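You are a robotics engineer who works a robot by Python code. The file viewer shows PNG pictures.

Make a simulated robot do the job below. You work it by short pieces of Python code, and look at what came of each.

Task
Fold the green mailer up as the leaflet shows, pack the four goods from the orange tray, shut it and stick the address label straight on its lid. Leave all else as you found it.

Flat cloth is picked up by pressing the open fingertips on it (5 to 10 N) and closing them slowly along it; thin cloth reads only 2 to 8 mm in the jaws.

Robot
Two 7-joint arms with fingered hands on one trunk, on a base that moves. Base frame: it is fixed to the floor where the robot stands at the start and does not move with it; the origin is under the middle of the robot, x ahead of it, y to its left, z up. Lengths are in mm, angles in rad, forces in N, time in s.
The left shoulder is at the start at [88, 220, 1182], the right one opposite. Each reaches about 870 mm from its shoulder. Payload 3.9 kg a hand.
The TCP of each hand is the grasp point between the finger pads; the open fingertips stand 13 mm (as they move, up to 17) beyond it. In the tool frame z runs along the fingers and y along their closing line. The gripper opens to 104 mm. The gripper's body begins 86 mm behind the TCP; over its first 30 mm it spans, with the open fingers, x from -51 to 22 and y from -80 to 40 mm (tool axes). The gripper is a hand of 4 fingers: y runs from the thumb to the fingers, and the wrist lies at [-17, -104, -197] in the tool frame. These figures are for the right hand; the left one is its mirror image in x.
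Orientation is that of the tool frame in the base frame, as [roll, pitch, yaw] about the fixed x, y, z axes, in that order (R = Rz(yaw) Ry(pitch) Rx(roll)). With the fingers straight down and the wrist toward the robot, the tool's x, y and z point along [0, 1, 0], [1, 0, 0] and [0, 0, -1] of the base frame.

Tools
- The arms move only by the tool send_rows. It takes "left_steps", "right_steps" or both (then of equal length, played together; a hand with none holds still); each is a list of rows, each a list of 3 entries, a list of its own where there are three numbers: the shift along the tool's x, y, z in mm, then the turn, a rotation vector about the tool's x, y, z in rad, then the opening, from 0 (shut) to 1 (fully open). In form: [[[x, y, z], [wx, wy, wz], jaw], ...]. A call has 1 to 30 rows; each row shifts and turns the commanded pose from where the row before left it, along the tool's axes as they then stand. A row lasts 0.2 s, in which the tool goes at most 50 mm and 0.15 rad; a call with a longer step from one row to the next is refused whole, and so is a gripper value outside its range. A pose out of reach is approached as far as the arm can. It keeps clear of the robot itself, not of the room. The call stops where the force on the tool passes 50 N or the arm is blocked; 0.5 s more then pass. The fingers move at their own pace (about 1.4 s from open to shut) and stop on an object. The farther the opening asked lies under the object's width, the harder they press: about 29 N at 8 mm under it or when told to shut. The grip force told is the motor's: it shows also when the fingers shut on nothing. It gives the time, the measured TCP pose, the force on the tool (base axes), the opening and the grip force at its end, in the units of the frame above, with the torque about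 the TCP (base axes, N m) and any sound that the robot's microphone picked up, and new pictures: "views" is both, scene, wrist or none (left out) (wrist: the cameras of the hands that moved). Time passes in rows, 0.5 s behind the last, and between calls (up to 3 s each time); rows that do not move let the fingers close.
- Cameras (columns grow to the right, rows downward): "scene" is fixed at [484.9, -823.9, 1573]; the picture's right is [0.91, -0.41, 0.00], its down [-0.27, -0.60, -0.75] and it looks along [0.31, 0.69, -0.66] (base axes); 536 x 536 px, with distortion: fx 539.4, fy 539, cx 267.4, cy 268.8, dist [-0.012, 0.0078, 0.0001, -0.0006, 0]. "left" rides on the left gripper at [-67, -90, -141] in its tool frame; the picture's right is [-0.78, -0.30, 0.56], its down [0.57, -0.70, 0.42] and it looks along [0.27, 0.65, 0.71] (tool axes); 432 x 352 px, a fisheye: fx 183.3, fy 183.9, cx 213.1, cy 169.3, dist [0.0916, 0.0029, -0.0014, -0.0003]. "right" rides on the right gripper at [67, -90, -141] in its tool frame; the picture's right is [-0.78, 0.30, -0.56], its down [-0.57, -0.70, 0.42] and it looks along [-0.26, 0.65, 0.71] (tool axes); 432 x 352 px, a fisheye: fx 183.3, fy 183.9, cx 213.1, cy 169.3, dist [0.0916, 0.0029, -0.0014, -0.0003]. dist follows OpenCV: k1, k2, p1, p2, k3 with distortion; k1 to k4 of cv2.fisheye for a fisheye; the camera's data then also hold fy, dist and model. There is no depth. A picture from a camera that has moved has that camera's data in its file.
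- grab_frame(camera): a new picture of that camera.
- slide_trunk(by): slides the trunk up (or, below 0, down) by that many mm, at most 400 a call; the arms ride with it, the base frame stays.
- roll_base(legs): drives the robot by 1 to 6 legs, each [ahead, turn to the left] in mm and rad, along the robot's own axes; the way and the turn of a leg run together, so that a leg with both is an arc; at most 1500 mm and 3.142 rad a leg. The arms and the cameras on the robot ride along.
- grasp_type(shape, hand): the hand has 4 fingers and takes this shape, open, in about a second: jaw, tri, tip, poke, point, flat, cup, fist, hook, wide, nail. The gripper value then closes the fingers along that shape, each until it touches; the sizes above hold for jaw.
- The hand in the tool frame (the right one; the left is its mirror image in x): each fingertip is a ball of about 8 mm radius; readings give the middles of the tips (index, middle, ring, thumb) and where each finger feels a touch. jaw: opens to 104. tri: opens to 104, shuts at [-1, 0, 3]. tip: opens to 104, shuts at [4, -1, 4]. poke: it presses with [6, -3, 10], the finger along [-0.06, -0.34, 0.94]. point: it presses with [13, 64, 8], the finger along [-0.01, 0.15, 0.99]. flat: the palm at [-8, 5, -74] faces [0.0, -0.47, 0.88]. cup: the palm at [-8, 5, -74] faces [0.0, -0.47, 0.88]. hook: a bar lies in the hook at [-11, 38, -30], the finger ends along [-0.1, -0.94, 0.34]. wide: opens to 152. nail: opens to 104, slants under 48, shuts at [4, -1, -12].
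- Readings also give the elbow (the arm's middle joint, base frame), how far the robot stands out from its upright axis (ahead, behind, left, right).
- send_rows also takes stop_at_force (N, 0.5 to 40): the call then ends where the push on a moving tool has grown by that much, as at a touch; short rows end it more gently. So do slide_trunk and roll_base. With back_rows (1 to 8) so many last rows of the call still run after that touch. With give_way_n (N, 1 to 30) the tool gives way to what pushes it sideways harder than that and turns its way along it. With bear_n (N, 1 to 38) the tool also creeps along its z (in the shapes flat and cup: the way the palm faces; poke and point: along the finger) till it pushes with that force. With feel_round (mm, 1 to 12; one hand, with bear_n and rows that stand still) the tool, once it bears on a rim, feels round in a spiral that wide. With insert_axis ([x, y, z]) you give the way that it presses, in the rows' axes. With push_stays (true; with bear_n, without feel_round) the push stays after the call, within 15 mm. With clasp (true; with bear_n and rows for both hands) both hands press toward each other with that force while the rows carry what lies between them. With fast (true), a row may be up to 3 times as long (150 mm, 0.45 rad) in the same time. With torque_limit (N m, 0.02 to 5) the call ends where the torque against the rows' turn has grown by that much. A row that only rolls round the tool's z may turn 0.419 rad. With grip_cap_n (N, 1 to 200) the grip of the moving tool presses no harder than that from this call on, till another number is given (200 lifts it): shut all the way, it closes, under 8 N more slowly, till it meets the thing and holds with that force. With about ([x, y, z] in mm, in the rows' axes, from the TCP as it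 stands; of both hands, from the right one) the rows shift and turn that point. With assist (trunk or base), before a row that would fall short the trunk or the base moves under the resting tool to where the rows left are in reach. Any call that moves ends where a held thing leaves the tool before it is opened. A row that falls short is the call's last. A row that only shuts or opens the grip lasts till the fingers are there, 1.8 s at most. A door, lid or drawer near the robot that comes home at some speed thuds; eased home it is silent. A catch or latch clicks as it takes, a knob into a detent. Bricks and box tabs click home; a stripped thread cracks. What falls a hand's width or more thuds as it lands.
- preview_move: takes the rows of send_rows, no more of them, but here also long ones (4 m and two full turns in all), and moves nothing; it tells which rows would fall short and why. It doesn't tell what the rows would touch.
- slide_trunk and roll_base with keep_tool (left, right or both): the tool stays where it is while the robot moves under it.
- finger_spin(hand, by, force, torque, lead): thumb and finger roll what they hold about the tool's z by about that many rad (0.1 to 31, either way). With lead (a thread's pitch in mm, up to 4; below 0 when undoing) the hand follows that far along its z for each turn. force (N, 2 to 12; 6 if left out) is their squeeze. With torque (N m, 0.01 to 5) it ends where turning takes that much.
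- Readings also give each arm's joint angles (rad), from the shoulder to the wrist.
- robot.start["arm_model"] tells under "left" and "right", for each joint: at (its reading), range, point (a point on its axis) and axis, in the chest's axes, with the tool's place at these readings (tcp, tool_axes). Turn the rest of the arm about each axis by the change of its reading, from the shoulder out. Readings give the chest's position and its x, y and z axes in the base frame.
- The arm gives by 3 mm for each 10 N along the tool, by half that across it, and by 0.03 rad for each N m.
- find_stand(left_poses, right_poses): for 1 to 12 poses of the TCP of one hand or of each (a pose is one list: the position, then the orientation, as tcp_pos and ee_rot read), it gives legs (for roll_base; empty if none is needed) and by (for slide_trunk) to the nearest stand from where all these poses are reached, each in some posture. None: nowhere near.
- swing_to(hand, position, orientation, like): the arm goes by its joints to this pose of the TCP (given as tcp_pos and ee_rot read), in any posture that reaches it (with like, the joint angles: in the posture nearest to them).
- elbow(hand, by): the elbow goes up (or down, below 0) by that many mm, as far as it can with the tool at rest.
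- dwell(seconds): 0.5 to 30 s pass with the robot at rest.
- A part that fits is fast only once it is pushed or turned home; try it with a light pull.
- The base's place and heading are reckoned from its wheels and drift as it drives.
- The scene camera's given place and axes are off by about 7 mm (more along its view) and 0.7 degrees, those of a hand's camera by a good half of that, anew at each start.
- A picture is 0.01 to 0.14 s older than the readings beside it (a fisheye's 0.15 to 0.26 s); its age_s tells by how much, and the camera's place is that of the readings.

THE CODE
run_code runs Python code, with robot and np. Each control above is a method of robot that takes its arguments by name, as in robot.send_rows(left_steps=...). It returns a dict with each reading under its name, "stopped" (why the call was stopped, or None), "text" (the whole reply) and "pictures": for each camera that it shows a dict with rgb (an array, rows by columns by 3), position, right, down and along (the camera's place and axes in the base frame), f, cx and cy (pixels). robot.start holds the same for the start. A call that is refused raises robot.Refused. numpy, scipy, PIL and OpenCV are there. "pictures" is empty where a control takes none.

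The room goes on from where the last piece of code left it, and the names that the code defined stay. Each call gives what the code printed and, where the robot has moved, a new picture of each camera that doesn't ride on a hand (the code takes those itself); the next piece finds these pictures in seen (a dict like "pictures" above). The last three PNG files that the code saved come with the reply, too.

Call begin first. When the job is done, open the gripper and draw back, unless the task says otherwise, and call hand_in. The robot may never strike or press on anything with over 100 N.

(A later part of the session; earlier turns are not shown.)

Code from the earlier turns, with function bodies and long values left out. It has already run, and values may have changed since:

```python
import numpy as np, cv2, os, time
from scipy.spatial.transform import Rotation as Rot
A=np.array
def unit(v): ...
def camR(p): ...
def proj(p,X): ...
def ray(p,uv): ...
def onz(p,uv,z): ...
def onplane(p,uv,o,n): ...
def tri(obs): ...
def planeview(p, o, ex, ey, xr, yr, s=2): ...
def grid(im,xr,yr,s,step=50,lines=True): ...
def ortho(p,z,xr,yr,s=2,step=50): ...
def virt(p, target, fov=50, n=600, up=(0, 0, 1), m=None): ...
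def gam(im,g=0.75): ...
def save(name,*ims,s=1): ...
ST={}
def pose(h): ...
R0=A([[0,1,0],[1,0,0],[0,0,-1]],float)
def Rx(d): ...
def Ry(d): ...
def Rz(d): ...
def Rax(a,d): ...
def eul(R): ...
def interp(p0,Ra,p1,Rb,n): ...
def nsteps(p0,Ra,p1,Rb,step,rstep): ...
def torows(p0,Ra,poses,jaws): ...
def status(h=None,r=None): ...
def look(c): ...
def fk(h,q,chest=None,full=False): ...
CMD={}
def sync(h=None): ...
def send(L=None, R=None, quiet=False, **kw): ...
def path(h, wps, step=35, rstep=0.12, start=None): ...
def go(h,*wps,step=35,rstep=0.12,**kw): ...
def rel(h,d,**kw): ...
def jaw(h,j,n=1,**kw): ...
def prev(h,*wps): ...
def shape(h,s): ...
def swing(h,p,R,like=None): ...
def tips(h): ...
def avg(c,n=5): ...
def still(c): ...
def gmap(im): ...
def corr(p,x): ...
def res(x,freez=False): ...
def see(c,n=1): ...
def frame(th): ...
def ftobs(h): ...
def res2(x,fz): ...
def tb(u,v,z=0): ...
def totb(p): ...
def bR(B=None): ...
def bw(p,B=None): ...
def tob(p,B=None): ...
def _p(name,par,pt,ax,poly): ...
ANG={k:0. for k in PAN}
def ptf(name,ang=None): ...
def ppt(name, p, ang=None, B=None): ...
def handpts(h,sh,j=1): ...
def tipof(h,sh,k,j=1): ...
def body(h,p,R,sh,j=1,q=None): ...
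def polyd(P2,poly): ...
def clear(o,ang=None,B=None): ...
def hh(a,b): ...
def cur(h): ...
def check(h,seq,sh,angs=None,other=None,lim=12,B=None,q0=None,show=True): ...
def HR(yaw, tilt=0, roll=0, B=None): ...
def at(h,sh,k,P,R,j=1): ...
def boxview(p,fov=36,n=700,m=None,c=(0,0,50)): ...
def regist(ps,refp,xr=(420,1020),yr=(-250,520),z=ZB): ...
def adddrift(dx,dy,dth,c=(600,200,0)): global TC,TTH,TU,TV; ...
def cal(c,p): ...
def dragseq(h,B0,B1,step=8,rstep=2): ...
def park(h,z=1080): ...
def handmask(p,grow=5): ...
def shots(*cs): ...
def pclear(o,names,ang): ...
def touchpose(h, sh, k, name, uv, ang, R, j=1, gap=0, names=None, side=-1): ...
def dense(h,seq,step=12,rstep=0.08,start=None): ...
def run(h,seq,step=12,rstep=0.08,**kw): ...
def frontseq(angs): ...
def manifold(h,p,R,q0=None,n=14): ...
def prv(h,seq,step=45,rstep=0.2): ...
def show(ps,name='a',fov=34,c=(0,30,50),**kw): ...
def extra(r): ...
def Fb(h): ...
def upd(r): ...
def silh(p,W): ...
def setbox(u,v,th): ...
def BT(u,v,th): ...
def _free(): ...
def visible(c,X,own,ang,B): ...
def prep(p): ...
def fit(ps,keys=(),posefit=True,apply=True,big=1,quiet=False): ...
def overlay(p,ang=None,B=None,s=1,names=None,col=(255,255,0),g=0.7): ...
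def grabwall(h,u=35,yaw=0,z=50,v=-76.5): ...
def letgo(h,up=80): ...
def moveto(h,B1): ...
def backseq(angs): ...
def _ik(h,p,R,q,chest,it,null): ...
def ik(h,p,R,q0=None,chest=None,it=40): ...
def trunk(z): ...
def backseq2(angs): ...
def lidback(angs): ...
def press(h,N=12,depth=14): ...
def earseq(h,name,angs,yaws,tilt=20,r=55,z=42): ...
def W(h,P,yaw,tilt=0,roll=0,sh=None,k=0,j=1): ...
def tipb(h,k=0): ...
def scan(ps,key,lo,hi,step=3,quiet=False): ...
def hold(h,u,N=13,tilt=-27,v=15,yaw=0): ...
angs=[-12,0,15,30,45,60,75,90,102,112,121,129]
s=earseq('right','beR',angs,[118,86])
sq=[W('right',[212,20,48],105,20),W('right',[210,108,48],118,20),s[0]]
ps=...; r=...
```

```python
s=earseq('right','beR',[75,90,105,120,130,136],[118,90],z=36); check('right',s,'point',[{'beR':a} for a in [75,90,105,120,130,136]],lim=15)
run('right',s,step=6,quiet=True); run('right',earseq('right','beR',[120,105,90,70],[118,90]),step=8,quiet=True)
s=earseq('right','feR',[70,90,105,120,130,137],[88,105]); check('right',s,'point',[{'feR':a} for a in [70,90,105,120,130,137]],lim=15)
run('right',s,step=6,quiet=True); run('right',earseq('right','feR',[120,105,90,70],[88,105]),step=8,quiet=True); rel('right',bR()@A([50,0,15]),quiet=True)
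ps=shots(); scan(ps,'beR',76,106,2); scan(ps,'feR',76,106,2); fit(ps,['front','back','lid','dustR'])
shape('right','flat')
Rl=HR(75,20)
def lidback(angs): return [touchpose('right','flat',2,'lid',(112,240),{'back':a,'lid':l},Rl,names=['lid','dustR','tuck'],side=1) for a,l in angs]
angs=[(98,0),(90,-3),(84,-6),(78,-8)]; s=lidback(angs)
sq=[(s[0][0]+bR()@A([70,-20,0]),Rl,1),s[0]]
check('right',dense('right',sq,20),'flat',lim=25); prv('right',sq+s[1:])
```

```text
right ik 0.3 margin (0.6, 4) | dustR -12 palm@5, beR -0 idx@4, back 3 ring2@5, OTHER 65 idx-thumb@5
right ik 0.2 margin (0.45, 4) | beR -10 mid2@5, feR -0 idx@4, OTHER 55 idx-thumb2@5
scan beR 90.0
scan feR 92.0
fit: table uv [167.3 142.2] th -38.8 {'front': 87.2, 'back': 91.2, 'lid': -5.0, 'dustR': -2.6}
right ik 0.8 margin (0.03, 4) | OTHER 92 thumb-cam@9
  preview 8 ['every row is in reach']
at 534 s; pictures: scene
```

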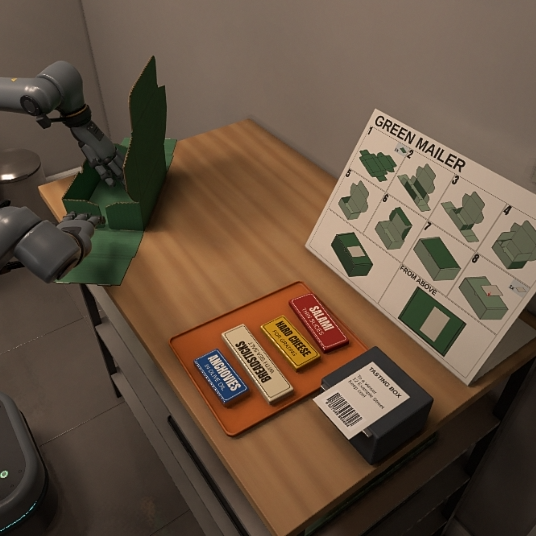

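```python
s=lidback([(98,0),(90,-3),(82,-7)])
run('right',sq,step=18,quiet=True); run('right',s[1:],step=6,quiet=True); run('right',s[1::-1]+sq[:1],step=10,quiet=True)
ps=shots(); fit(ps,['front','back','lid','dustR'])
def sideseq(h,angs,v=-15):
    n='R' if h=='right' else 'L'; su=1 if n=='R' else -1; out=[]
    for a in angs:
        R=HR(su*90,np.interp(a,[0,45,90],[35,20,5]))
        u=np.interp(a,[0,20,45],[245,225,180])
        out.append(touchpose(h,'flat',1,'side'+n,(su*u,v),{'side'+n:a},R,names=['side'+n,'strip'+n,'inner'+n]))
    return out
angs=[-4,0,10,20,30,45,60,75,85]; s=sideseq('right',angs)
q=None
for a,x in zip(angs,s):
    print(a,np.round(tob(x[0]+x[1]@tipof('right','flat',1))).tolist(),end=' '); q,_=check('right',[x],'flat',{'sideR':a},q0=q,lim=20)
sq=[W('right',[305,-15,70],90,25,k=1),W('right',[305,-15,-25],90,35,k=1),s[0]]
check('right',dense('right',sq,15),'flat',lim=25); prv('right',sq+s[1:])
```

```text
fit: table uv [168.9 142.3] th -38.9 {'front': 86.4, 'back': 86.5, 'lid': -6.9, 'dustR': -5.2}
-4 [243.0, -15.0, -29.0] right ik 0.3 margin (0.69, 4) | table -1 ring@0, innerR 0 mid2@0, OTHER 228 mid-thumb@0
0 [245.0, -15.0, -18.0] right ik 0.2 margin (0.65, 4) | innerR 0 mid2@0, table 1 ring@0, OTHER 226 mid-thumb@0
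10 [236.0, -15.0, 6.0] right ik 0.1 margin (0.52, 4) | table -4 ring@0, innerR 0 mid2@0, OTHER 211 mid-thumb@0
20 [222.0, -15.0, 27.0] right ik 0.0 margin (0.42, 4) | innerR -0 mid2@0, stripR 15 mid@0, table 17 ring@0, OTHER 194 mid-thumb@0
30 [200.0, -15.0, 37.0] right ik 0.0 margin (0.36, 4) | innerR -0 mid@0, stripR 1 mid@0, sideR 5 mid@0, OTHER 171 mid-thumb@0
45 [168.0, -15.0, 37.0] right ik 0.0 margin (0.32, 4) | sideR 0 mid@0, stripR 4 mid@0, innerR 5 mid2@0, OTHER 140 mid-thumb@0
60 [157.0, -15.0, 49.0] right ik 0.0 margin (0.27, 4) | sideR -0 mid@0, stripR 7 mid@0, innerR 9 mid2@0, OTHER 128 mid-thumb@0
75 [143.0, -15.0, 58.0] right ik 0.0 margin (0.25, 4) | sideR 0 mid@0, stripR 8 mid@0, innerR 12 mid2@0, OTHER 113 mid-thumb2@0
85 [133.0, -15.0, 61.0] right ik 0.0 margin (0.25, 4) | sideR -0 mid@0, stripR 9 mid@0, feR 11 mid@0, innerR 14 mid@0, beR 19 ring@0, OTHER 102 mid-thumb2@0
right ik 1.1 margin (0.03, 2) | table -1 ring@24, innerR 11 mid2@24, OTHER 142 idx-cam@0
  preview 17 ['every row is in reach']
at 543 s; pictures: scene
```

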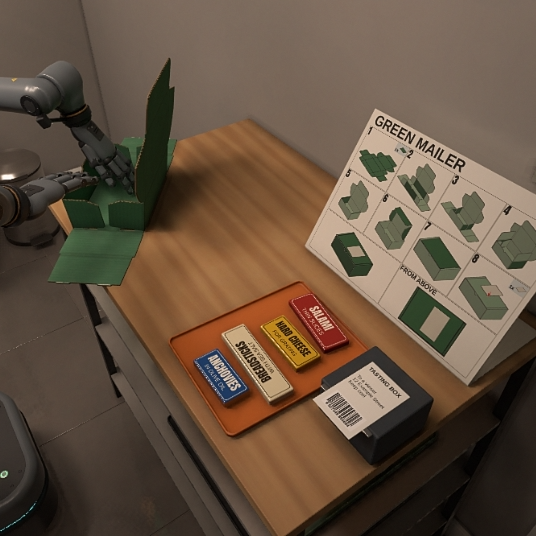

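```python
def sideseq(h,angs,v0=-38):
    n='R' if h=='right' else 'L'; su=1 if n=='R' else -1; out=[]
    for a in angs:
        R=HR(su*90,np.interp(a,[0,45,90],[35,20,5]))
        u=np.interp(a,[0,12,25,48],[255,248,225,182]); v=np.interp(a,[12,45],[v0,-5])
        out.append(touchpose(h,'flat',1,'side'+n,(su*u,v),{'side'+n:a},R,names=['side'+n,'strip'+n,'inner'+n]))
    return out
angs=[-4,0,10,20,30,45,60,75,83,89]; s=sideseq('right',angs)
sq=[W('right',[305,-38,70],90,25,k=1),W('right',[305,-38,-22],90,35,k=1),s[0]]
check('right',dense('right',sq,15),'flat',lim=25); check('right',s,'flat',[{'sideR':a} for a in angs],lim=15)
if prv('right',sq+s[1:]):
    run('right',sq,step=18,quiet=True)
    for a,x in zip(angs[1:],s[1:]):
        r=run('right',[x],step=7,stop_at_force=8,quiet=True); print(a,Fb('right'))
        if r['stopped']: break
    ANG['sideR']=a; ps=shots(); fit(ps,['sideR','stripR','front','back']); show(ps,fov=30,c=(30,0,70))
```

```text
right ik 1.1 margin (0.03, 2) | innerR 11 mid2@23, table 24 ring@23, OTHER 141 idx-cam@0
right ik 0.3 margin (0.27, 4) | sideR -0 mid@7, innerR -0 mid@4, stripR 2 mid@5, feR 7 mid@9, beR 10 mid@9, OTHER 99 mid-thumb2@9
  preview 18 ['every row is in reach']
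0 [-0.7 -0.4  0. ]
10 [ 0.2 -0.4  0. ]
20 [-0.1 -1.6 -1.5]
30 [ 1.8 -0.3  0.2]
45 [ 1.8 -1.   0.1]
60 [ 2.  -0.3 -0.3]
75 [ 1.5  1.5 -1.3]
83 [ 2.1 -1.   0.3]
89 [1.9 0.4 0.2]
fit: table uv [170.8 148.4] th -39.5 {'sideR': 88.3, 'stripR': -0.3, 'front': 87.5, 'back': 87.7}
at 560 s; pictures: scene, a.png
```

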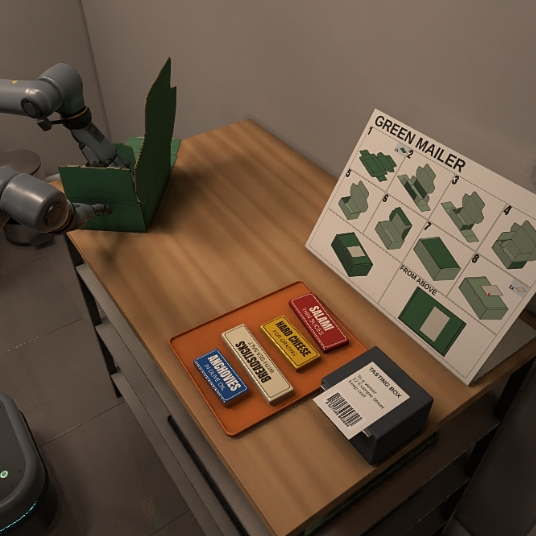

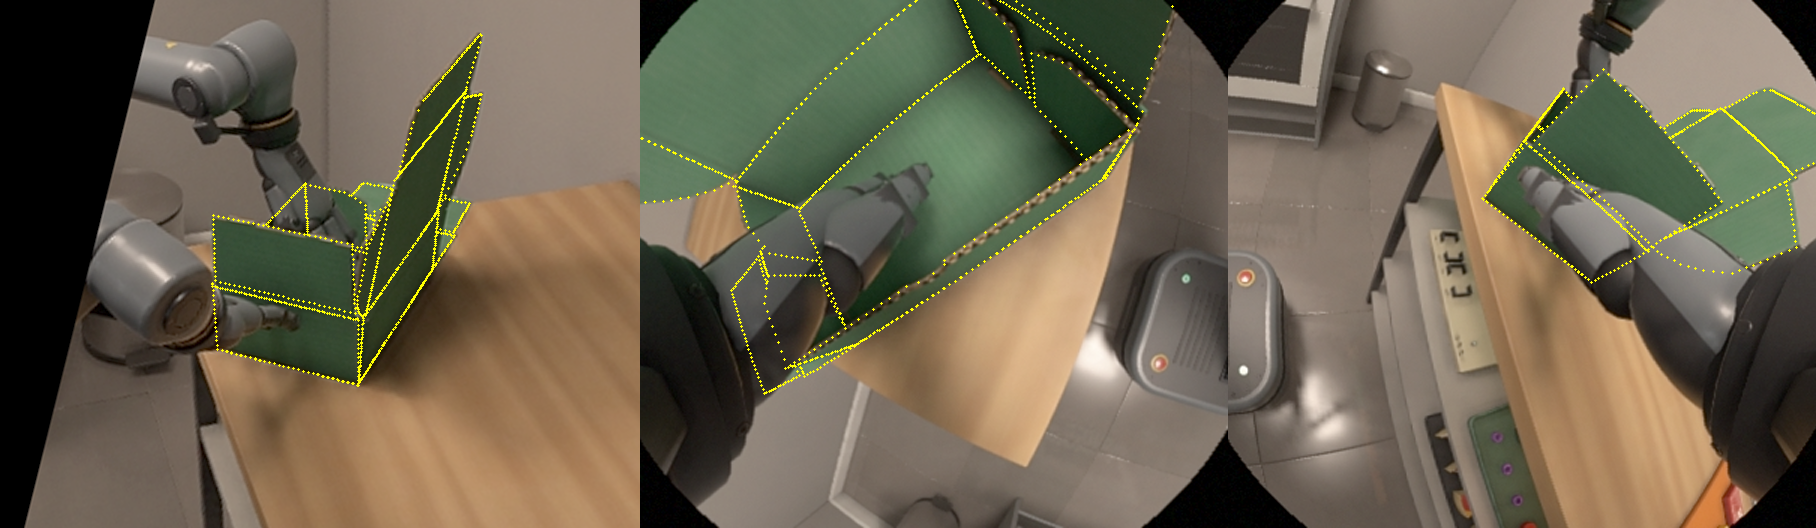

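```python
def rollang(n,psi,side=90): return {'side'+n:side,'strip'+n:psi/2,'inner'+n:psi/2}
def rollseq(h,psis,r=52):
    n='R' if h=='right' else 'L'; su=1 if n=='R' else -1; out=[]
    for a in psis:
        R=HR(su*90,np.interp(a,[0,60,120],[10,0,-12]))
        out.append(touchpose(h,'flat',1,'inner'+n,(su*(203+r),-3),rollang(n,a),R,names=['strip'+n,'inner'+n]))
    return out
psis=[0,15,30,45,60,75,90,100,110]; s=rollseq('right',psis)
s0=(s[0][0]+bR()@A([8,0,0]),s[0][1],1)
check('right',s,'flat',[rollang('R',a) for a in psis],lim=20)
print({a:{k:(round(v[0]),v[1]) for k,v in clear(cur('left'),rollang('R',a)).items() if k=='innerR'} for a in(60,90,110,130)})
if prv('right',[s0]+s[1:]):
    run('right',[s0],step=10,quiet=True)
    for a,x in zip(psis[1:],s[1:]):
        r=run('right',[x],step=7,stop_at_force=8,quiet=True); print(a,Fb('right'))
        if r['stopped']: break
    ANG.update(rollang('R',a)); ps=shots(); fit(ps,['sideR','stripR','innerR','front','back']); show(ps,fov=30,c=(30,0,70))
```

```text
right ik 0.2 margin (0.22, 4) | innerR -0 mid@8, OTHER 36 mid-thumb2@8
{60: {'innerR': (35, 'thumb2')}, 90: {'innerR': (15, 'thumb2')}, 110: {'innerR': (17, 'thumb2')}, 130: {'innerR': (33, 'thumb')}}
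  preview 10 ['every row is in reach']
15 [ 1.8 -0.5  0.1]
30 [2.2 0.6 0.7]
45 [ 1.8 -0.5  1. ]
60 [2.  0.4 2.1]
75 [ 2.6 -0.2  1.3]
90 [ 0.6 -0.   1.8]
100 [1.7 0.7 2.8]
110 [ 0.5 -0.4  1.3]
fit: table uv [170.4 149.5] th -39.6 {'sideR': 88.1, 'stripR': 52.3, 'innerR': 50.6, 'front': 86.9, 'back': 89.7}
at 571 s; pictures: scene, a.png
```

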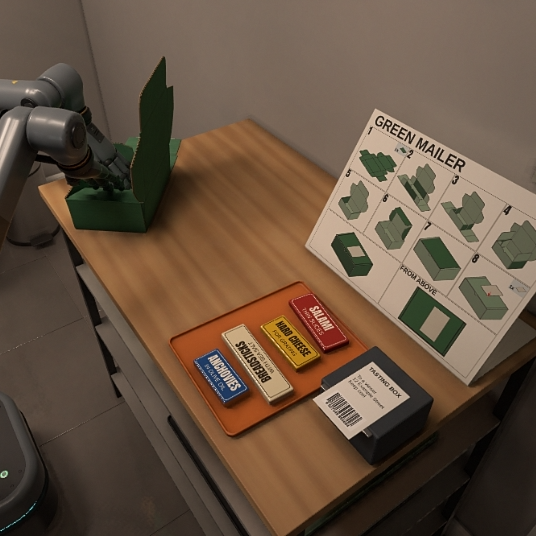

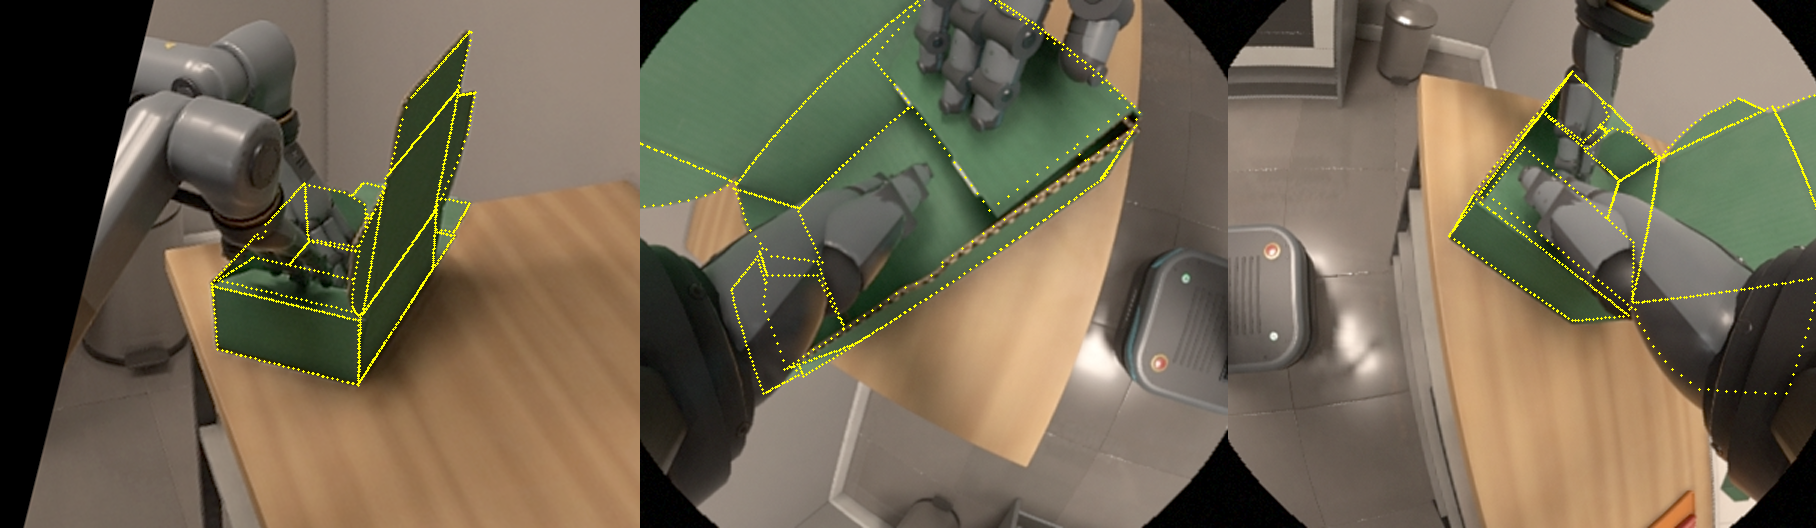

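```python
s=rollseq('right',[95,75,55,35]); run('right',s,step=10,quiet=True); rel('right',bR()@A([45,-8,25]),quiet=True)
shape('right','jaw')
ANG.update(rollang('R',60,65)); ps=shots(); 
for k,lo,hi in[('sideR',50,92),('innerR',0,70),('sideR',50,92)]: scan(ps,k,lo,hi)
fit(ps,['sideR','stripR','innerR','front','back','lid']); show(ps,fov=30,c=(30,0,70)); status()
```

```text
scan sideR 74.0
scan innerR 30.0
scan sideR 74.0
fit: table uv [170.4 149.2] th -39.5 {'sideR': 72.2, 'stripR': 32.5, 'innerR': 30.2, 'front': 87.2, 'back': 89.5, 'lid': -6.1}
L [540.6 303.4 888.6] F [-0.4  1.1 12.6] open 96.0 grip 0.1 q [0.92, 0.5, -0.93, 1.49, 0.96, -1.44, 0.31]
R [472.2  42.2 998.4] F [ 0.1 -0.2  0.1] open 95.0 grip 0.0 q [0.15, 0.53, -0.0, 2.33, 0.98, -1.69, -0.23]
at 575 s; pictures: scene, a.png
```

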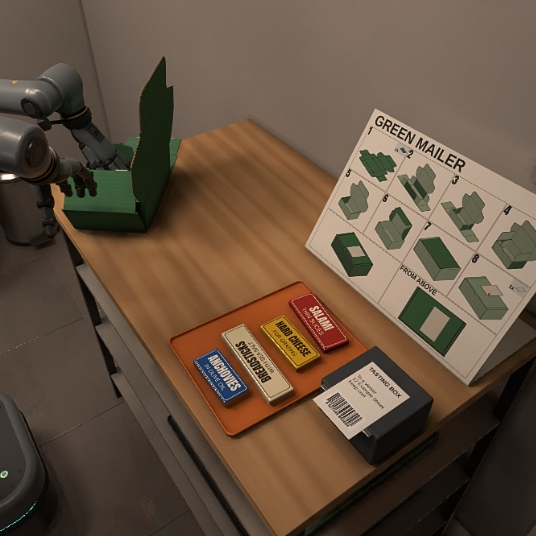

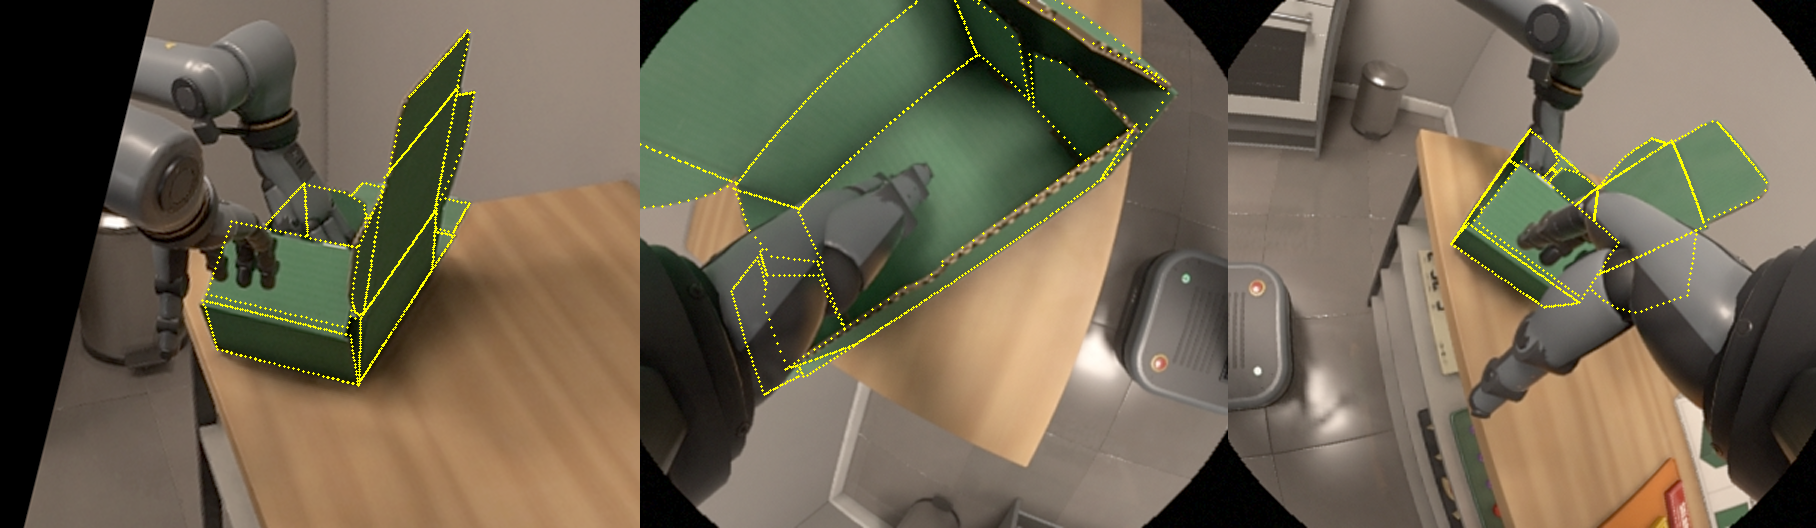

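```python
def jawroll(h,states,r=52,v=6,tilt=4,jmax=0.85):
    n='R' if h=='right' else 'L'; su=1 if n=='R' else -1; out=[]; R=HR(su*90,tilt)
    for side,psi,gap in states:
        a=rollang(n,psi,side); j=jmax
        for it in range(60):
            H=handpts(h,'jaw',j); H[:,2]+=np.where(H[:,4]<4,3*np.sin(np.pi*j),0); F=H[np.isin(H[:,4],[0,1,2,10,11,12])]; T=H[np.isin(H[:,4],[3,13])]; d=40.
            for i in range(30):
                p=at(h,'jaw',1,ppt('inner'+n,[su*(203+r),v,-d],a),R,j); o=F.copy(); o[:,:3]=p+F[:,:3]@R.T; c=pclear(o,['inner'+n],a)-0.5-gap
                if c<0.15: break
                d-=c
            o=T.copy(); o[:,:3]=p+T[:,:3]@R.T; c=pclear(o,['side'+n,'strip'+n],a)-0.5
            if psi<100 or c<0.5 or j<=0: break
            j=max(0,j-min(c,15)/110)
        out.append((p,R,j))
    return out
states=[(72,62,10),(72,62,0),(80,66,0),(88,72,0),(90,85,0),(90,100,0),(90,112,0),(90,124,0),(90,136,0),(90,148,0),(90,160,0),(90,170,0),(90,180,0)]
s=jawroll('right',states); q=None
for st_,x in zip(states,s):
    print(st_[:2],round(x[2],2),np.round(tob(x[0]+x[1]@tipof('right','jaw',1,x[2]))).tolist(),np.round(tob(x[0]+x[1]@tipof('right','jaw',3,x[2]))).tolist(),end=' '); q,_=check('right',[x],'jaw',rollang('R',st_[1],st_[0]),q0=q,lim=12)
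prv('right',s)
```

```text
(72, 62) 0.85 [119.0, 6.0, 133.0] [223.0, -5.0, 128.0] right ik 0.3 margin (0.35, 4) | innerR 12 mid@0, OTHER 101 idx-thumb2@0
(72, 62) 0.85 [112.0, 6.0, 126.0] [216.0, -5.0, 121.0] right ik 0.2 margin (0.36, 4) | innerR 2 mid@0, OTHER 92 idx-thumb2@0
(80, 66) 0.85 [92.0, 6.0, 121.0] [196.0, -5.0, 117.0] right ik 0.2 margin (0.41, 4) | innerR 2 mid@0, OTHER 73 idx-thumb2@0
(88, 72) 0.85 [72.0, 6.0, 112.0] [175.0, -5.0, 107.0] right ik 0.1 margin (0.46, 4) | innerR 2 mid@0, OTHER 53 idx-thumb2@0
(90, 85) 0.85 [62.0, 6.0, 99.0] [166.0, -5.0, 94.0] right ik 0.1 margin (0.49, 4) | innerR 2 mid@0, OTHER 42 idx-thumb2@0
(90, 100) 0.52 [59.0, 6.0, 86.0] [128.0, -5.0, 83.0] right ik 0.1 margin (0.56, 4) | stripR 2 thumb@0, sideR 2 thumb@0, innerR 3 mid@0, OTHER 35 idx-thumb2@0
(90, 112) 0.53 [59.0, 6.0, 74.0] [129.0, -5.0, 71.0] right ik 0.0 margin (0.57, 4) | sideR 1 thumb@0, stripR 1 thumb@0, innerR 3 mid@0, feR 9 thumb@0, beR 11 thumb@0, OTHER 31 idx-thumb2@0
(90, 124) 0.54 [62.0, 6.0, 62.0] [133.0, -5.0, 59.0] right ik 0.0 margin (0.57, 4) | sideR 1 thumb2@0, stripR 1 thumb2@0, innerR 3 mid@0, feR 11 thumb@0, beR 11 thumb@0, OTHER 32 idx2-thumb2@0
(90, 136) 0.49 [67.0, 6.0, 51.0] [132.0, -5.0, 49.0] right ik 0.0 margin (0.58, 4) | sideR 1 thumb2@0, stripR 2 thumb2@0, innerR 2 idx@0, feR 7 thumb2@0, beR 9 thumb2@0, OTHER 33 mid2-thumb@0
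(90, 148) 0.42 [74.0, 6.0, 42.0] [131.0, -5.0, 40.0] right ik 0.0 margin (0.58, 4) | sideR 1 thumb2@0, innerR 2 idx@0, stripR 4 thumb2@0, feR 6 thumb2@0, beR 8 thumb2@0, OTHER 35 mid2-thumb@0
(90, 160) 0.32 [83.0, 6.0, 34.0] [130.0, -5.0, 32.0] right ik 0.0 margin (0.58, 4) | sideR 1 thumb2@0, innerR 1 idx@0, stripR 6 thumb2@0, feR 6 thumb2@0, beR 8 thumb2@0, OTHER 41 mid2-thumb@0
(90, 170) 0.23 [92.0, 6.0, 29.0] [129.0, -5.0, 28.0] right ik 0.0 margin (0.58, 4) | sideR 1 thumb2@0, innerR 1 idx@0, feR 6 thumb2@0, beR 7 thumb@0, stripR 8 thumb2@0, OTHER 44 mid2-thumb@0
(90, 180) 0.14 [101.0, 6.0, 26.0] [128.0, -5.0, 25.0] right ik 0.0 margin (0.57, 4) | innerR 0 ring@0, sideR 1 thumb@0, feR 2 idx@0, beR 4 ring@0, stripR 11 idx2@0, OTHER 49 mid2-thumb@0
  preview 14 ['every row is in reach']
at 575 s; pictures: scene
```

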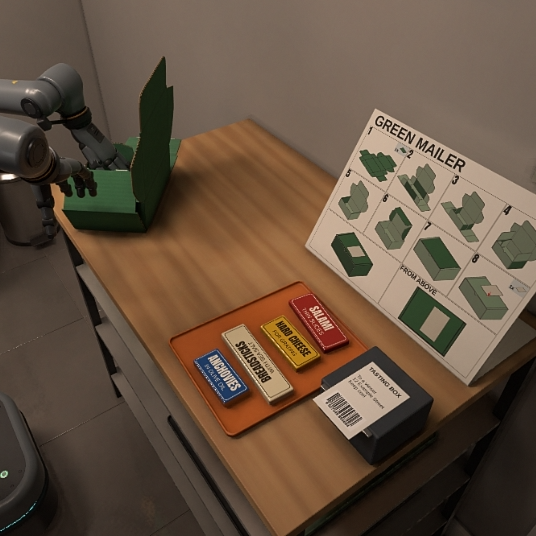

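```python
s2=[(p,R,j) for p,R,j in s]
for i,jj in [(4,.72),(5,.64),(6,.6),(7,.55)]:
    p,R,j=s[i]; s2[i]=(p+R@(tipof('right','jaw',1,j)-tipof('right','jaw',1,jj)),R,jj)
run('right',s2[:1],step=15,quiet=True)
for st_,x in list(zip(states,s2))[1:10]:
    r=run('right',[x],step=14,stop_at_force=8,quiet=True); print(st_[:2],Fb('right'),ST['right_opening'],ST['right_grip_force'],tipb('right',1),tipb('right',3),[t is not None for t in ST.get('right_touch',[])])
    if r['stopped']: break
ANG.update(rollang('R',st_[1])); ps=shots(); fit(ps,['sideR','stripR','innerR','front','back']); show(ps,fov=30,c=(30,0,70))
```

```text
(72, 62) [ 0.1  0.  -1. ] 89.0 0.0 [112.0, 6.0, 121.0] [216.0, -5.0, 120.0] []
(80, 66) [ 0.5 -0.4  1.4] 89.0 0.1 [93.0, 6.0, 114.0] [197.0, -4.0, 114.0] []
(88, 72) [ 0.5  1.3 -0.5] 88.8 0.2 [72.0, 6.0, 105.0] [176.0, -4.0, 104.0] [False, True, False, False]
(90, 85) [1.2 0.4 1.5] 75.2 0.2 [63.0, 5.0, 91.0] [154.0, -6.0, 91.0] [False, True, False, False]
(90, 100) [-1.2  0.9  1.5] 65.4 0.1 [61.0, 6.0, 78.0] [145.0, -6.0, 77.0] [False, True, False, False]
(90, 112) [0.5 0.4 1.3] 60.7 0.2 [60.0, 5.0, 69.0] [139.0, -5.0, 67.0] [False, True, False, False]
(90, 124) [ 0.  -0.4  1.4] 56.8 0.1 [63.0, 5.0, 55.0] [137.0, -6.0, 55.0] [False, True, False, False]
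(90, 136) [-0.2  0.9  2.5] 50.6 0.0 [68.0, 5.0, 45.0] [135.0, -6.0, 44.0] [True, True, False, False]
(90, 148) [-0.9 -0.9  1.6] 43.2 0.1 [74.0, 4.0, 36.0] [134.0, -6.0, 35.0] [True, True, False, False]
fit: table uv [170.3 149.9] th -39.5 {'sideR': 90.9, 'stripR': 105.1, 'innerR': 76.8, 'front': 87.3, 'back': 90.5}
at 587 s; pictures: scene, a.png
```

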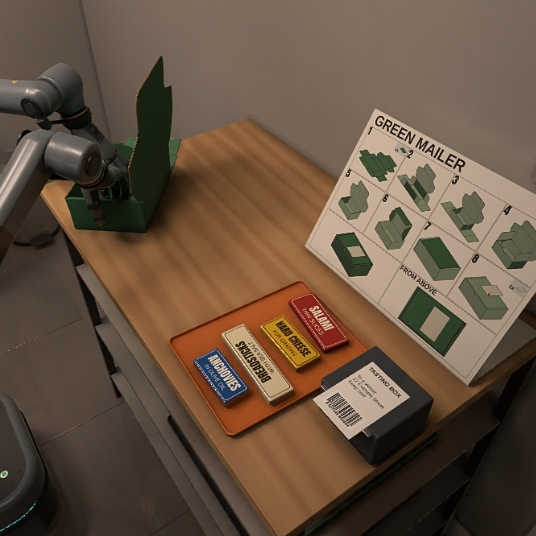

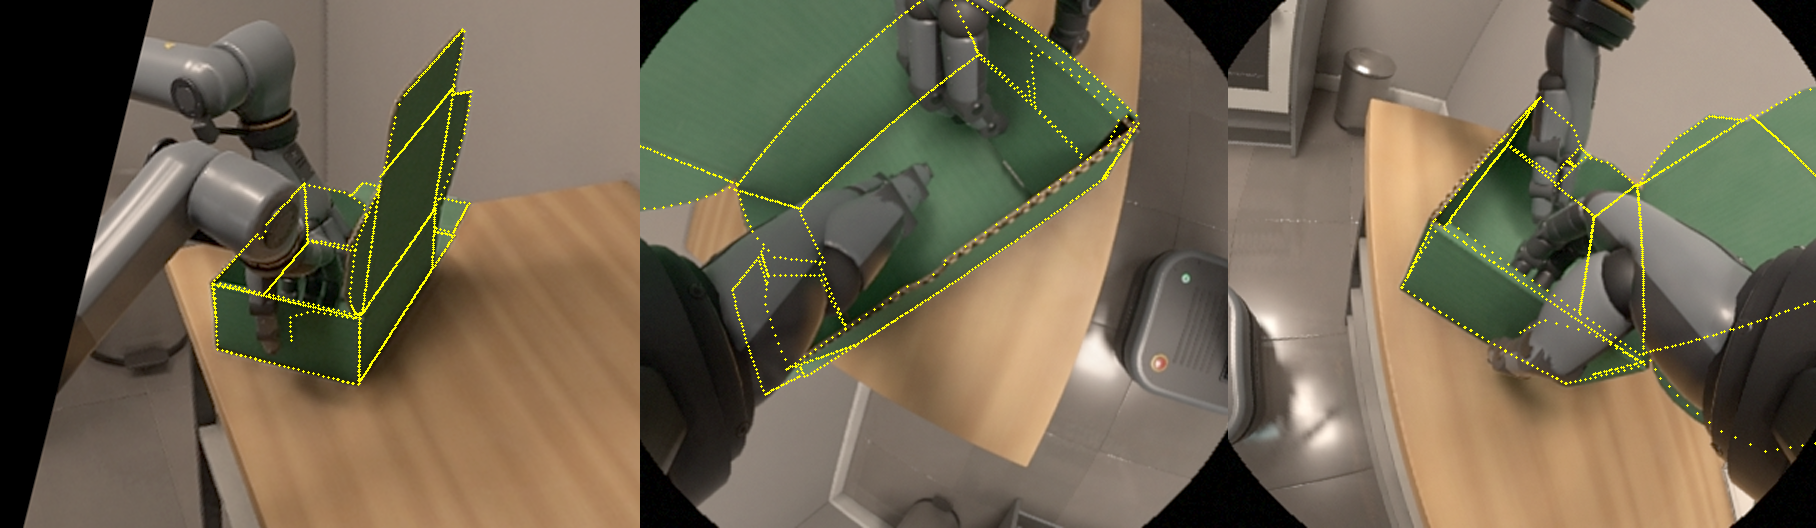

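```python
for st_,x in list(zip(states,s2))[10:]:
    x=(x[0]+[0,0,2],x[1],x[2]-0.02)
    r=run('right',[x],step=14,stop_at_force=10,grip_cap_n=25); print(st_[:2],Fb('right'),ST['right_opening'],ST['right_grip_force'],tipb('right',1),tipb('right',3))
    if r['stopped']: break
r=jaw('right',0.0,n=3); print(Fb('right'),ST['right_opening'],ST['right_grip_force'],tipb('right',1),tipb('right',3))
ANG.update(rollang('R',180)); ps=shots(); fit(ps,['front','back','lid']); 
save('a',gam(virt(ps[1],bw([110,0,30]),60,600,m=480)['rgb'],0.6),gam(virt(ps[2],bw([110,-10,50]),80,600,m=480)['rgb'],0.6))
```

```text
! right off by 5.2 mm 0.05 rad
  >> right_touch: [[9.4, 22.0, 6.3], [-10.9, 22.4, 6.1], [-32.2, 19.9, 3.1], -]
(90, 160) [-3.   0.7 -0.3] 39.4 4.9 [81.0, 5.0, 32.0] [133.0, -6.0, 31.0]
  ! right off by 3.3 mm 0.045 rad
  >> right_touch: [[8.7, 18.8, 5.2], [-11.7, 19.1, 5.6], -, -]
(90, 170) [-5.1  1.3  3. ] 31.9 8.9 [88.0, 5.0, 28.0] [129.0, -6.0, 31.0]
  ! right off by 1.7 mm 0.039 rad
  >> right_touch: [[9.3, 19.1, 5.2], [-10.6, 18.1, 5.3], [-31.7, 17.9, 1.8], [-0.1, -6.3, 0.2]]
(90, 180) [-7.8  0.8  6.4] 28.2 14.9 [90.0, 3.0, 28.0] [129.0, -7.0, 30.0]
  ! right off by 1.8 mm 0.039 rad
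  >> left_mean force: [-1.12, -0.83, 12.81] | right_mean force: [4.42, 7.02, 5.65] | right_touch: [[9.0, 18.2, 5.6], [-11.2, 18.3, 4.4], [-31.6, 16.8, 2.1], [-0.4, -6.7, 0.6]]
[-9.   0.3  5.9] 27.0 23.1 [92.0, 3.0, 28.0] [128.0, -7.0, 30.0]
fit: table uv [171.7 147.2] th -39.4 {'front': 86.9, 'back': 90.7, 'lid': -6.9}
at 591 s; pictures: scene, a.png
```

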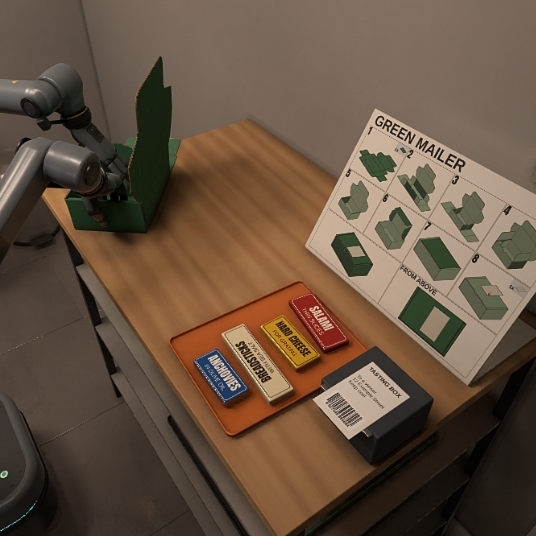

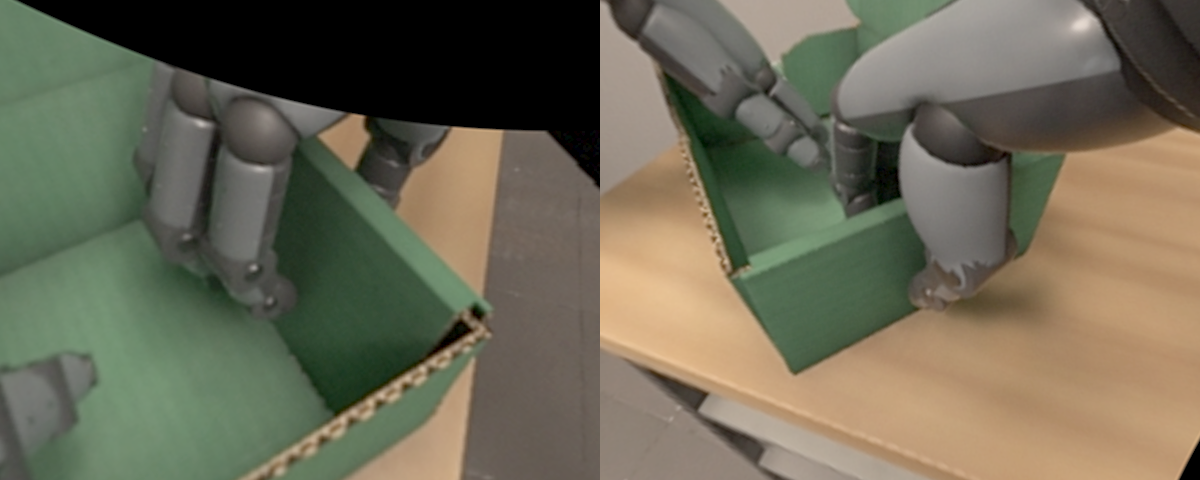

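```python
status('right'); print(ST['right_wrist_torque']); print(r['text'][-400:])
print(tob(CMD['right'][0]),tob(pose('right')[0]),Rot.from_matrix(pose('right')[1].T@CMD['right'][1]).as_rotvec()*57.3)
for k in range(3):
    r=rel('right',bR()@A([-1 if k<2 else 0,0,1.5]),grip_cap_n=30); print(Fb('right'),ST['right_opening'],ST['right_grip_force'],tipb('right',1),tipb('right',3))
```

```text
R [545.3 142.4 892.4] F [4.5 7.8 5.9] open 27.0 grip 23.1 q [0.31, 0.42, -0.33, 1.89, 0.76, -1.35, -0.3]
[0.16, -0.12, 0.05]
15, -0.332, 1.892, 0.756, -1.351, -0.295]
right_elbow: [226.2, -135.8, 976.9]
right joints allow a turn about the tool's z of: [1.745, -2.618]
trunk travel left (down, up): [-678.0, 262.0]
robot x, y, heading: [-31.2, 146.1, 0.202]
stands out: [700.0, 235.0, 379.0, 395.0]
chest position: [-29.3, 144.3, 1224.6]
chest axes: [[0.9804, 0.197, 0.0015], [-0.197, 0.9804, -0.0011], [-0.0017, 0.0007, 1.0]]
[111.5  -4.3  31.1] [111.5  -6.1  30.9] [-2.1 -0.5  0.4]
  ! right off by 3.5 mm 0.044 rad
  >> right_touch: [[8.2, 15.1, 4.2], [-10.4, 15.3, 4.5], [-30.8, 14.3, 0.9], [0.3, -6.5, 0.7]]
[-4.5  0.5  3. ] 23.9 29.3 [91.0, 5.0, 28.0] [124.0, -5.0, 28.0]
  ! right off by 7.1 mm 0.049 rad
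  >> right_touch: [[7.4, 10.9, 3.4], [-10.5, 10.9, 3.0], [-30.9, 10.9, 0.0], [0.2, -4.1, 0.3]]
[ 2.4 -2.2  3.1] 19.6 28.4 [98.0, 6.0, 27.0] [124.0, -6.0, 28.0]
  ! right off by 8.9 mm 0.053 rad
  >> right_touch: [[8.4, 8.2, 2.3], [-11.2, 8.6, 2.7], [-30.8, 7.0, -1.0], [0.4, -1.0, -0.2]]
[ 3.3 -0.3 -0.6] 12.9 28.9 [102.0, 8.0, 25.0] [122.0, -2.0, 29.0]
at 593 s; pictures: scene
```

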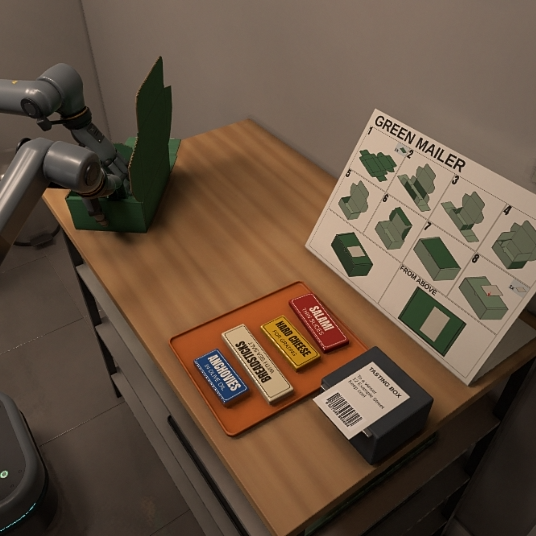

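```python
sync('right'); r=jaw('right',0.0,n=5); print(Fb('right'),ST['right_opening'],ST['right_grip_force'],tipb('right',1),tipb('right',3))
ps=shots(); fit(ps,['front','back','lid']); 
save('a',gam(virt(ps[1],bw([110,0,30]),60,600,m=480)['rgb'],0.6),gam(virt(ps[2],bw([110,-10,50]),80,600,m=480)['rgb'],0.6))
```

```text
>> left_mean force: [0.17, 0.41, 12.17] | right_mean force: [-2.41, -3.3, -0.95] | right_touch: [[8.4, 8.0, 3.1], [-10.7, 8.5, 2.1], [-30.3, 7.4, -0.9], [-0.1, -1.7, 0.1]]
[ 3.5 -0.8 -1.8] 11.5 29.1 [101.0, 8.0, 26.0] [122.0, -2.0, 29.0]
fit: table uv [171.6 149.6] th -39.4 {'front': 87.3, 'back': 90.5, 'lid': -6.0}
at 595 s; pictures: scene, a.png
```

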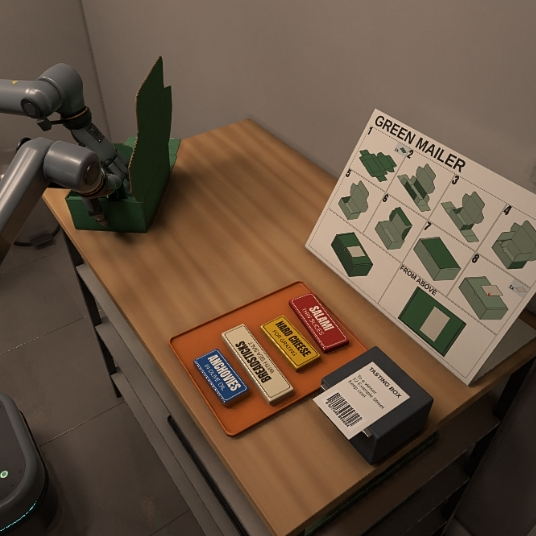

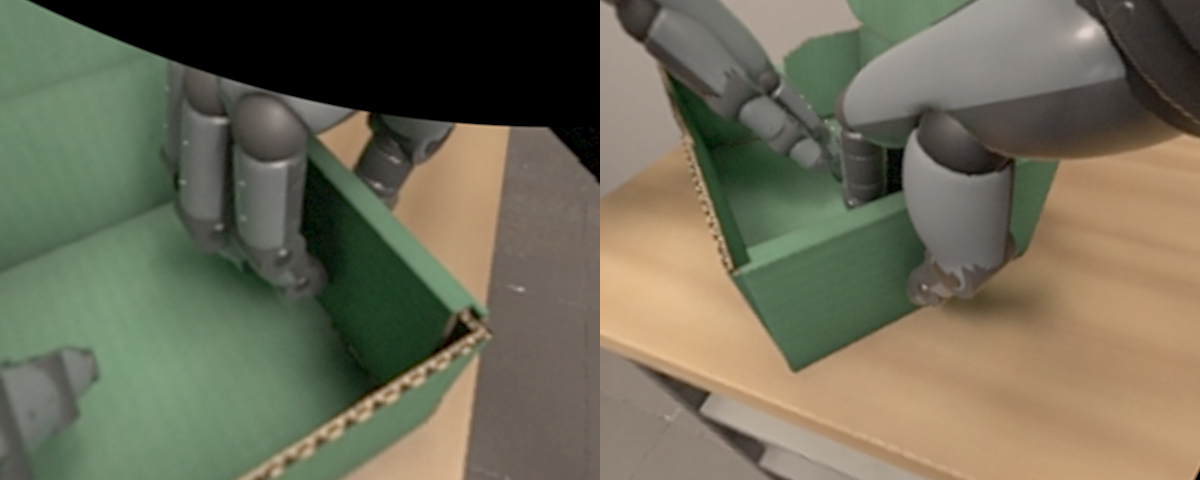

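```python
r=rel('right',[0,0,-2.5]); print(Fb('right'),ST['right_opening'])
r=rel('right',[0,0,2.5]); print(Fb('right'),ST['right_opening'])
r=jaw('right',0.2,n=2); r=jaw('right',0.4,n=2); print(Fb('right'),ST['right_opening'],ST['right_grip_force'])
ps=shots(); 
save('a',gam(virt(ps[1],bw([110,0,30]),60,600,m=480)['rgb'],0.6),gam(virt(ps[2],bw([110,-10,50]),80,600,m=480)['rgb'],0.6))
```

```text
>> right_touch: [[7.7, 8.2, 3.4], [-11.7, 8.1, 2.6], [-30.8, 8.0, -1.1], [-0.4, -2.9, 0.5]]
[ 4.7 -0.8  2.4] 11.4
  >> right_touch: [[8.7, 7.4, 2.5], [-10.7, 7.0, 3.0], [-31.1, 7.3, -0.6], [-0.4, -2.2, 0.4]]
[ 3.9 -0.1 -2.6] 11.4
  >> left_mean force: [-1.04, 0.39, 13.32] | right_mean force: [-0.06, -0.59, 0.15] | heard: click, click
  >> left_mean force: [-1.18, 0.73, 13.32] | right_mean force: [0.07, -0.1, -0.1]
[-0.7 -0.4 -0.1] 41.2 0.2
at 600 s; pictures: scene, a.png
```

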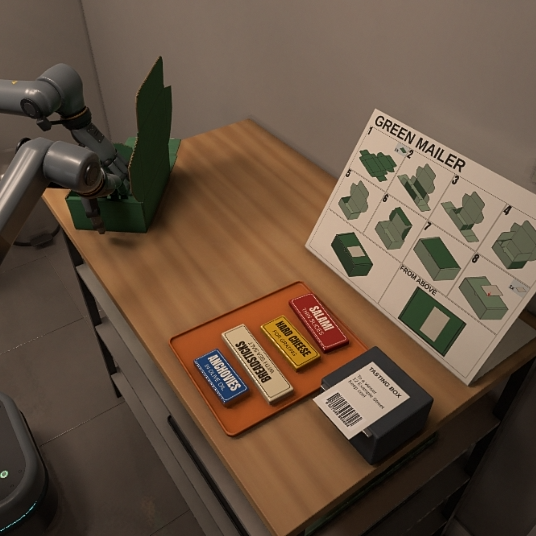

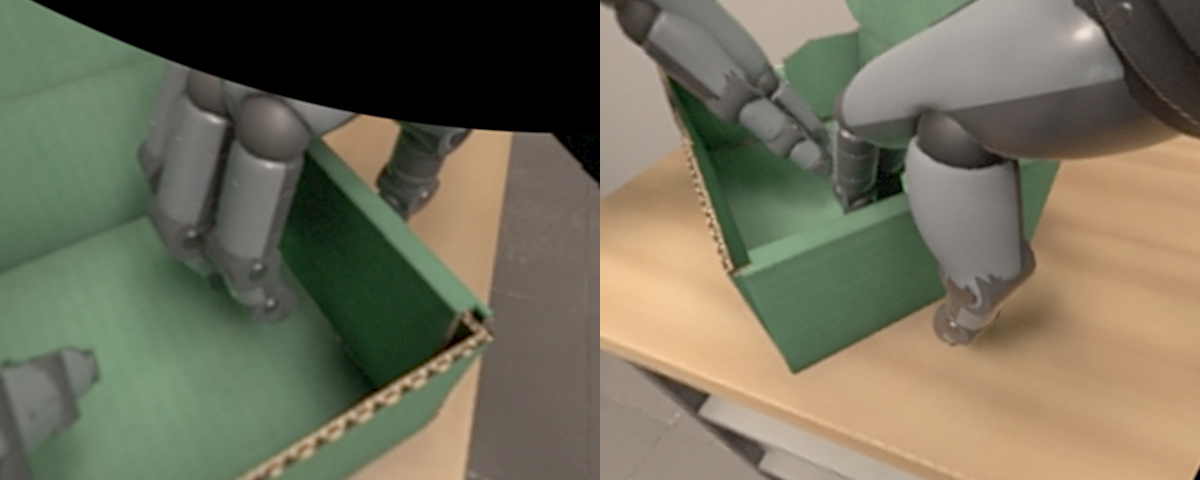

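```python
sync(); rel('left',bR()@A([0,-5,30]),step=10,quiet=True); rel('left',bR()@A([0,-70,90]),step=20,quiet=True); go('left',([470,540,1060],Rz(-25)@R0),quiet=True)
fit(shots('scene','right'))
go('right',(bw([114,-4,40]),HR(90),.4),quiet=True); jaw('right',0,grip_cap_n=15,quiet=True)
moveto('right',BT(165,150,-5)); letgo('right',90)
go('right',(bw([60,-100,150]),HR(10)),quiet=True); fit(shots('scene','right'))
grabwall('right'); moveto('right',BT(158,148,22)); ps=moveto('right',BT(150,146,45)); show(ps,fov=36,c=(0,0,80)); status()
```

```text
fit: table uv [169.4 146.3] th -38.9 {}
fit: table uv [169.6 165.4] th -13.1 {}
fit: table uv [166.1 166.8] th -13.6 {}
  grip 0.0 17.9
fit: table uv [176.3 160.1] th 9.7 {}
fit: table uv [149.1 144. ] th 47.6 {}
L [ 475.9  538.3 1061.8] F [-0.1  0.3  0.2] open 96.0 grip 0.0 q [0.49, 1.1, -0.18, 1.96, 1.32, -1.42, 0.0]
R [582.6 178.8 910.5] F [ 0.1 -0.1  0.6] open 0.0 grip 17.9 q [0.6, 0.6, -0.56, 1.72, 1.0, -1.22, -0.24]
at 639 s; pictures: scene, a.png
```

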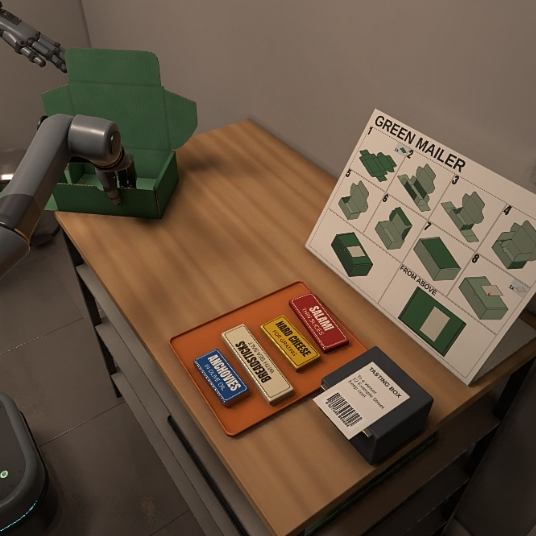

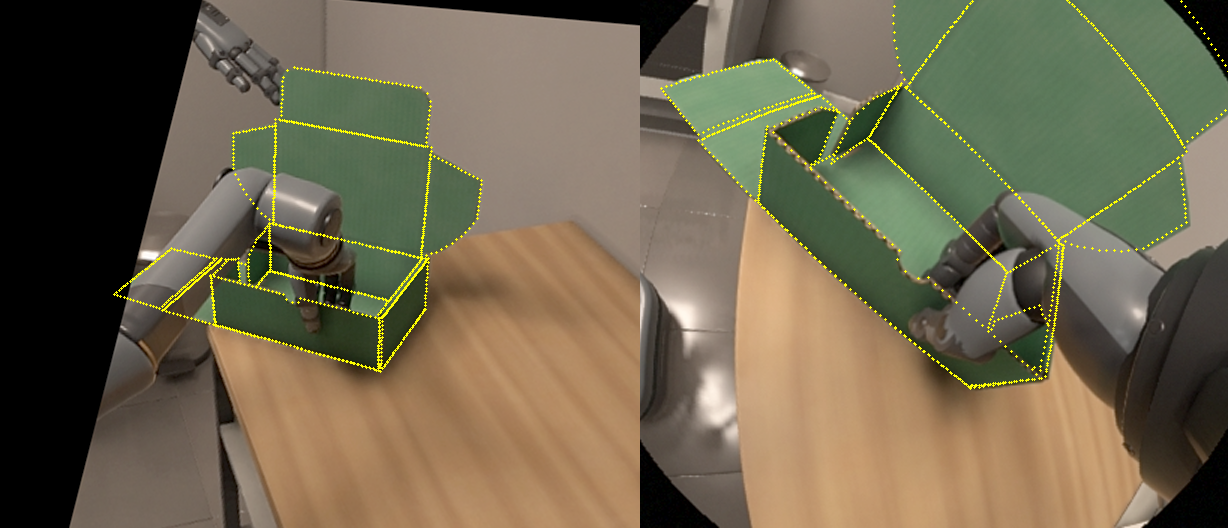

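```python
letgo('right',100); rel('right',bR()@A([0,-50,10]),quiet=True); shape('right','flat')
ps=shots(); fit(ps,['front','back','lid','dustL'])
hold('right',42)
MOVING=['left']
go('left',W('left',[-300,0,110],-90,20,k=1),quiet=True)
ps=shots(); scan(ps,'beL',76,106,2); scan(ps,'feL',76,106,2); fit(ps,['front','back','lid','dustL']); show(ps,fov=30,c=(0,0,70))
angs=[-4,0,10,20,30,45,60,75,83,89]; s=sideseq('left',angs,-5)
sq=[W('left',[-305,-5,70],-90,25,k=1),W('left',[-305,-5,-22],-90,35,k=1),s[0]]
check('left',dense('left',sq,15),'flat',lim=25); check('left',s,'flat',[{'sideL':a} for a in angs],lim=15); prv('left',sq+s[1:])
```

```text
fit: table uv [148.  144.1] th 47.3 {'front': 88.7, 'back': 90.2, 'lid': -4.3, 'dustL': -1.5}
right ik 0.1 margin (0.29, 6) | floor 10 mid@11, table 12 mid@11, OTHER 238 thumb-idx@7
  press right [-1.1 -4.3 13. ] tips [[16.0, 17.0, 15.0], [44.0, 25.0, 7.0], [73.0, 18.0, 14.0], [-8.0, -9.0, 52.0]]
scan beL 92.0
scan feL 96.0
fit: table uv [148.  144.1] th 47.8 {'front': 86.4, 'back': 90.2, 'lid': -4.3, 'dustL': -3.0}
left ik 10.8 margin (0.03, 3) | innerL 11 mid2@18, OTHER 240 mid-thumb@18
left ik 0.3 margin (0.03, 5) | innerL -0 mid@4, sideL -0 mid@8, stripL 2 mid@5, beL 10 mid@9, feL 12 mid@9, OTHER 101 mid-thumb2@9
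  preview 17 ['left hand would fall short: row 3, 4, 5, 6, 7, 8, 10, 11, 12, 13, 14, 15, 16, 17 (row 3: joint 3, 5 at its end (1 is at the shoulder); short by 32.0 mm and 0.07 rad; another posture of the arm reaches the last pose; with assist th']
at 655 s; pictures: scene, a.png
```

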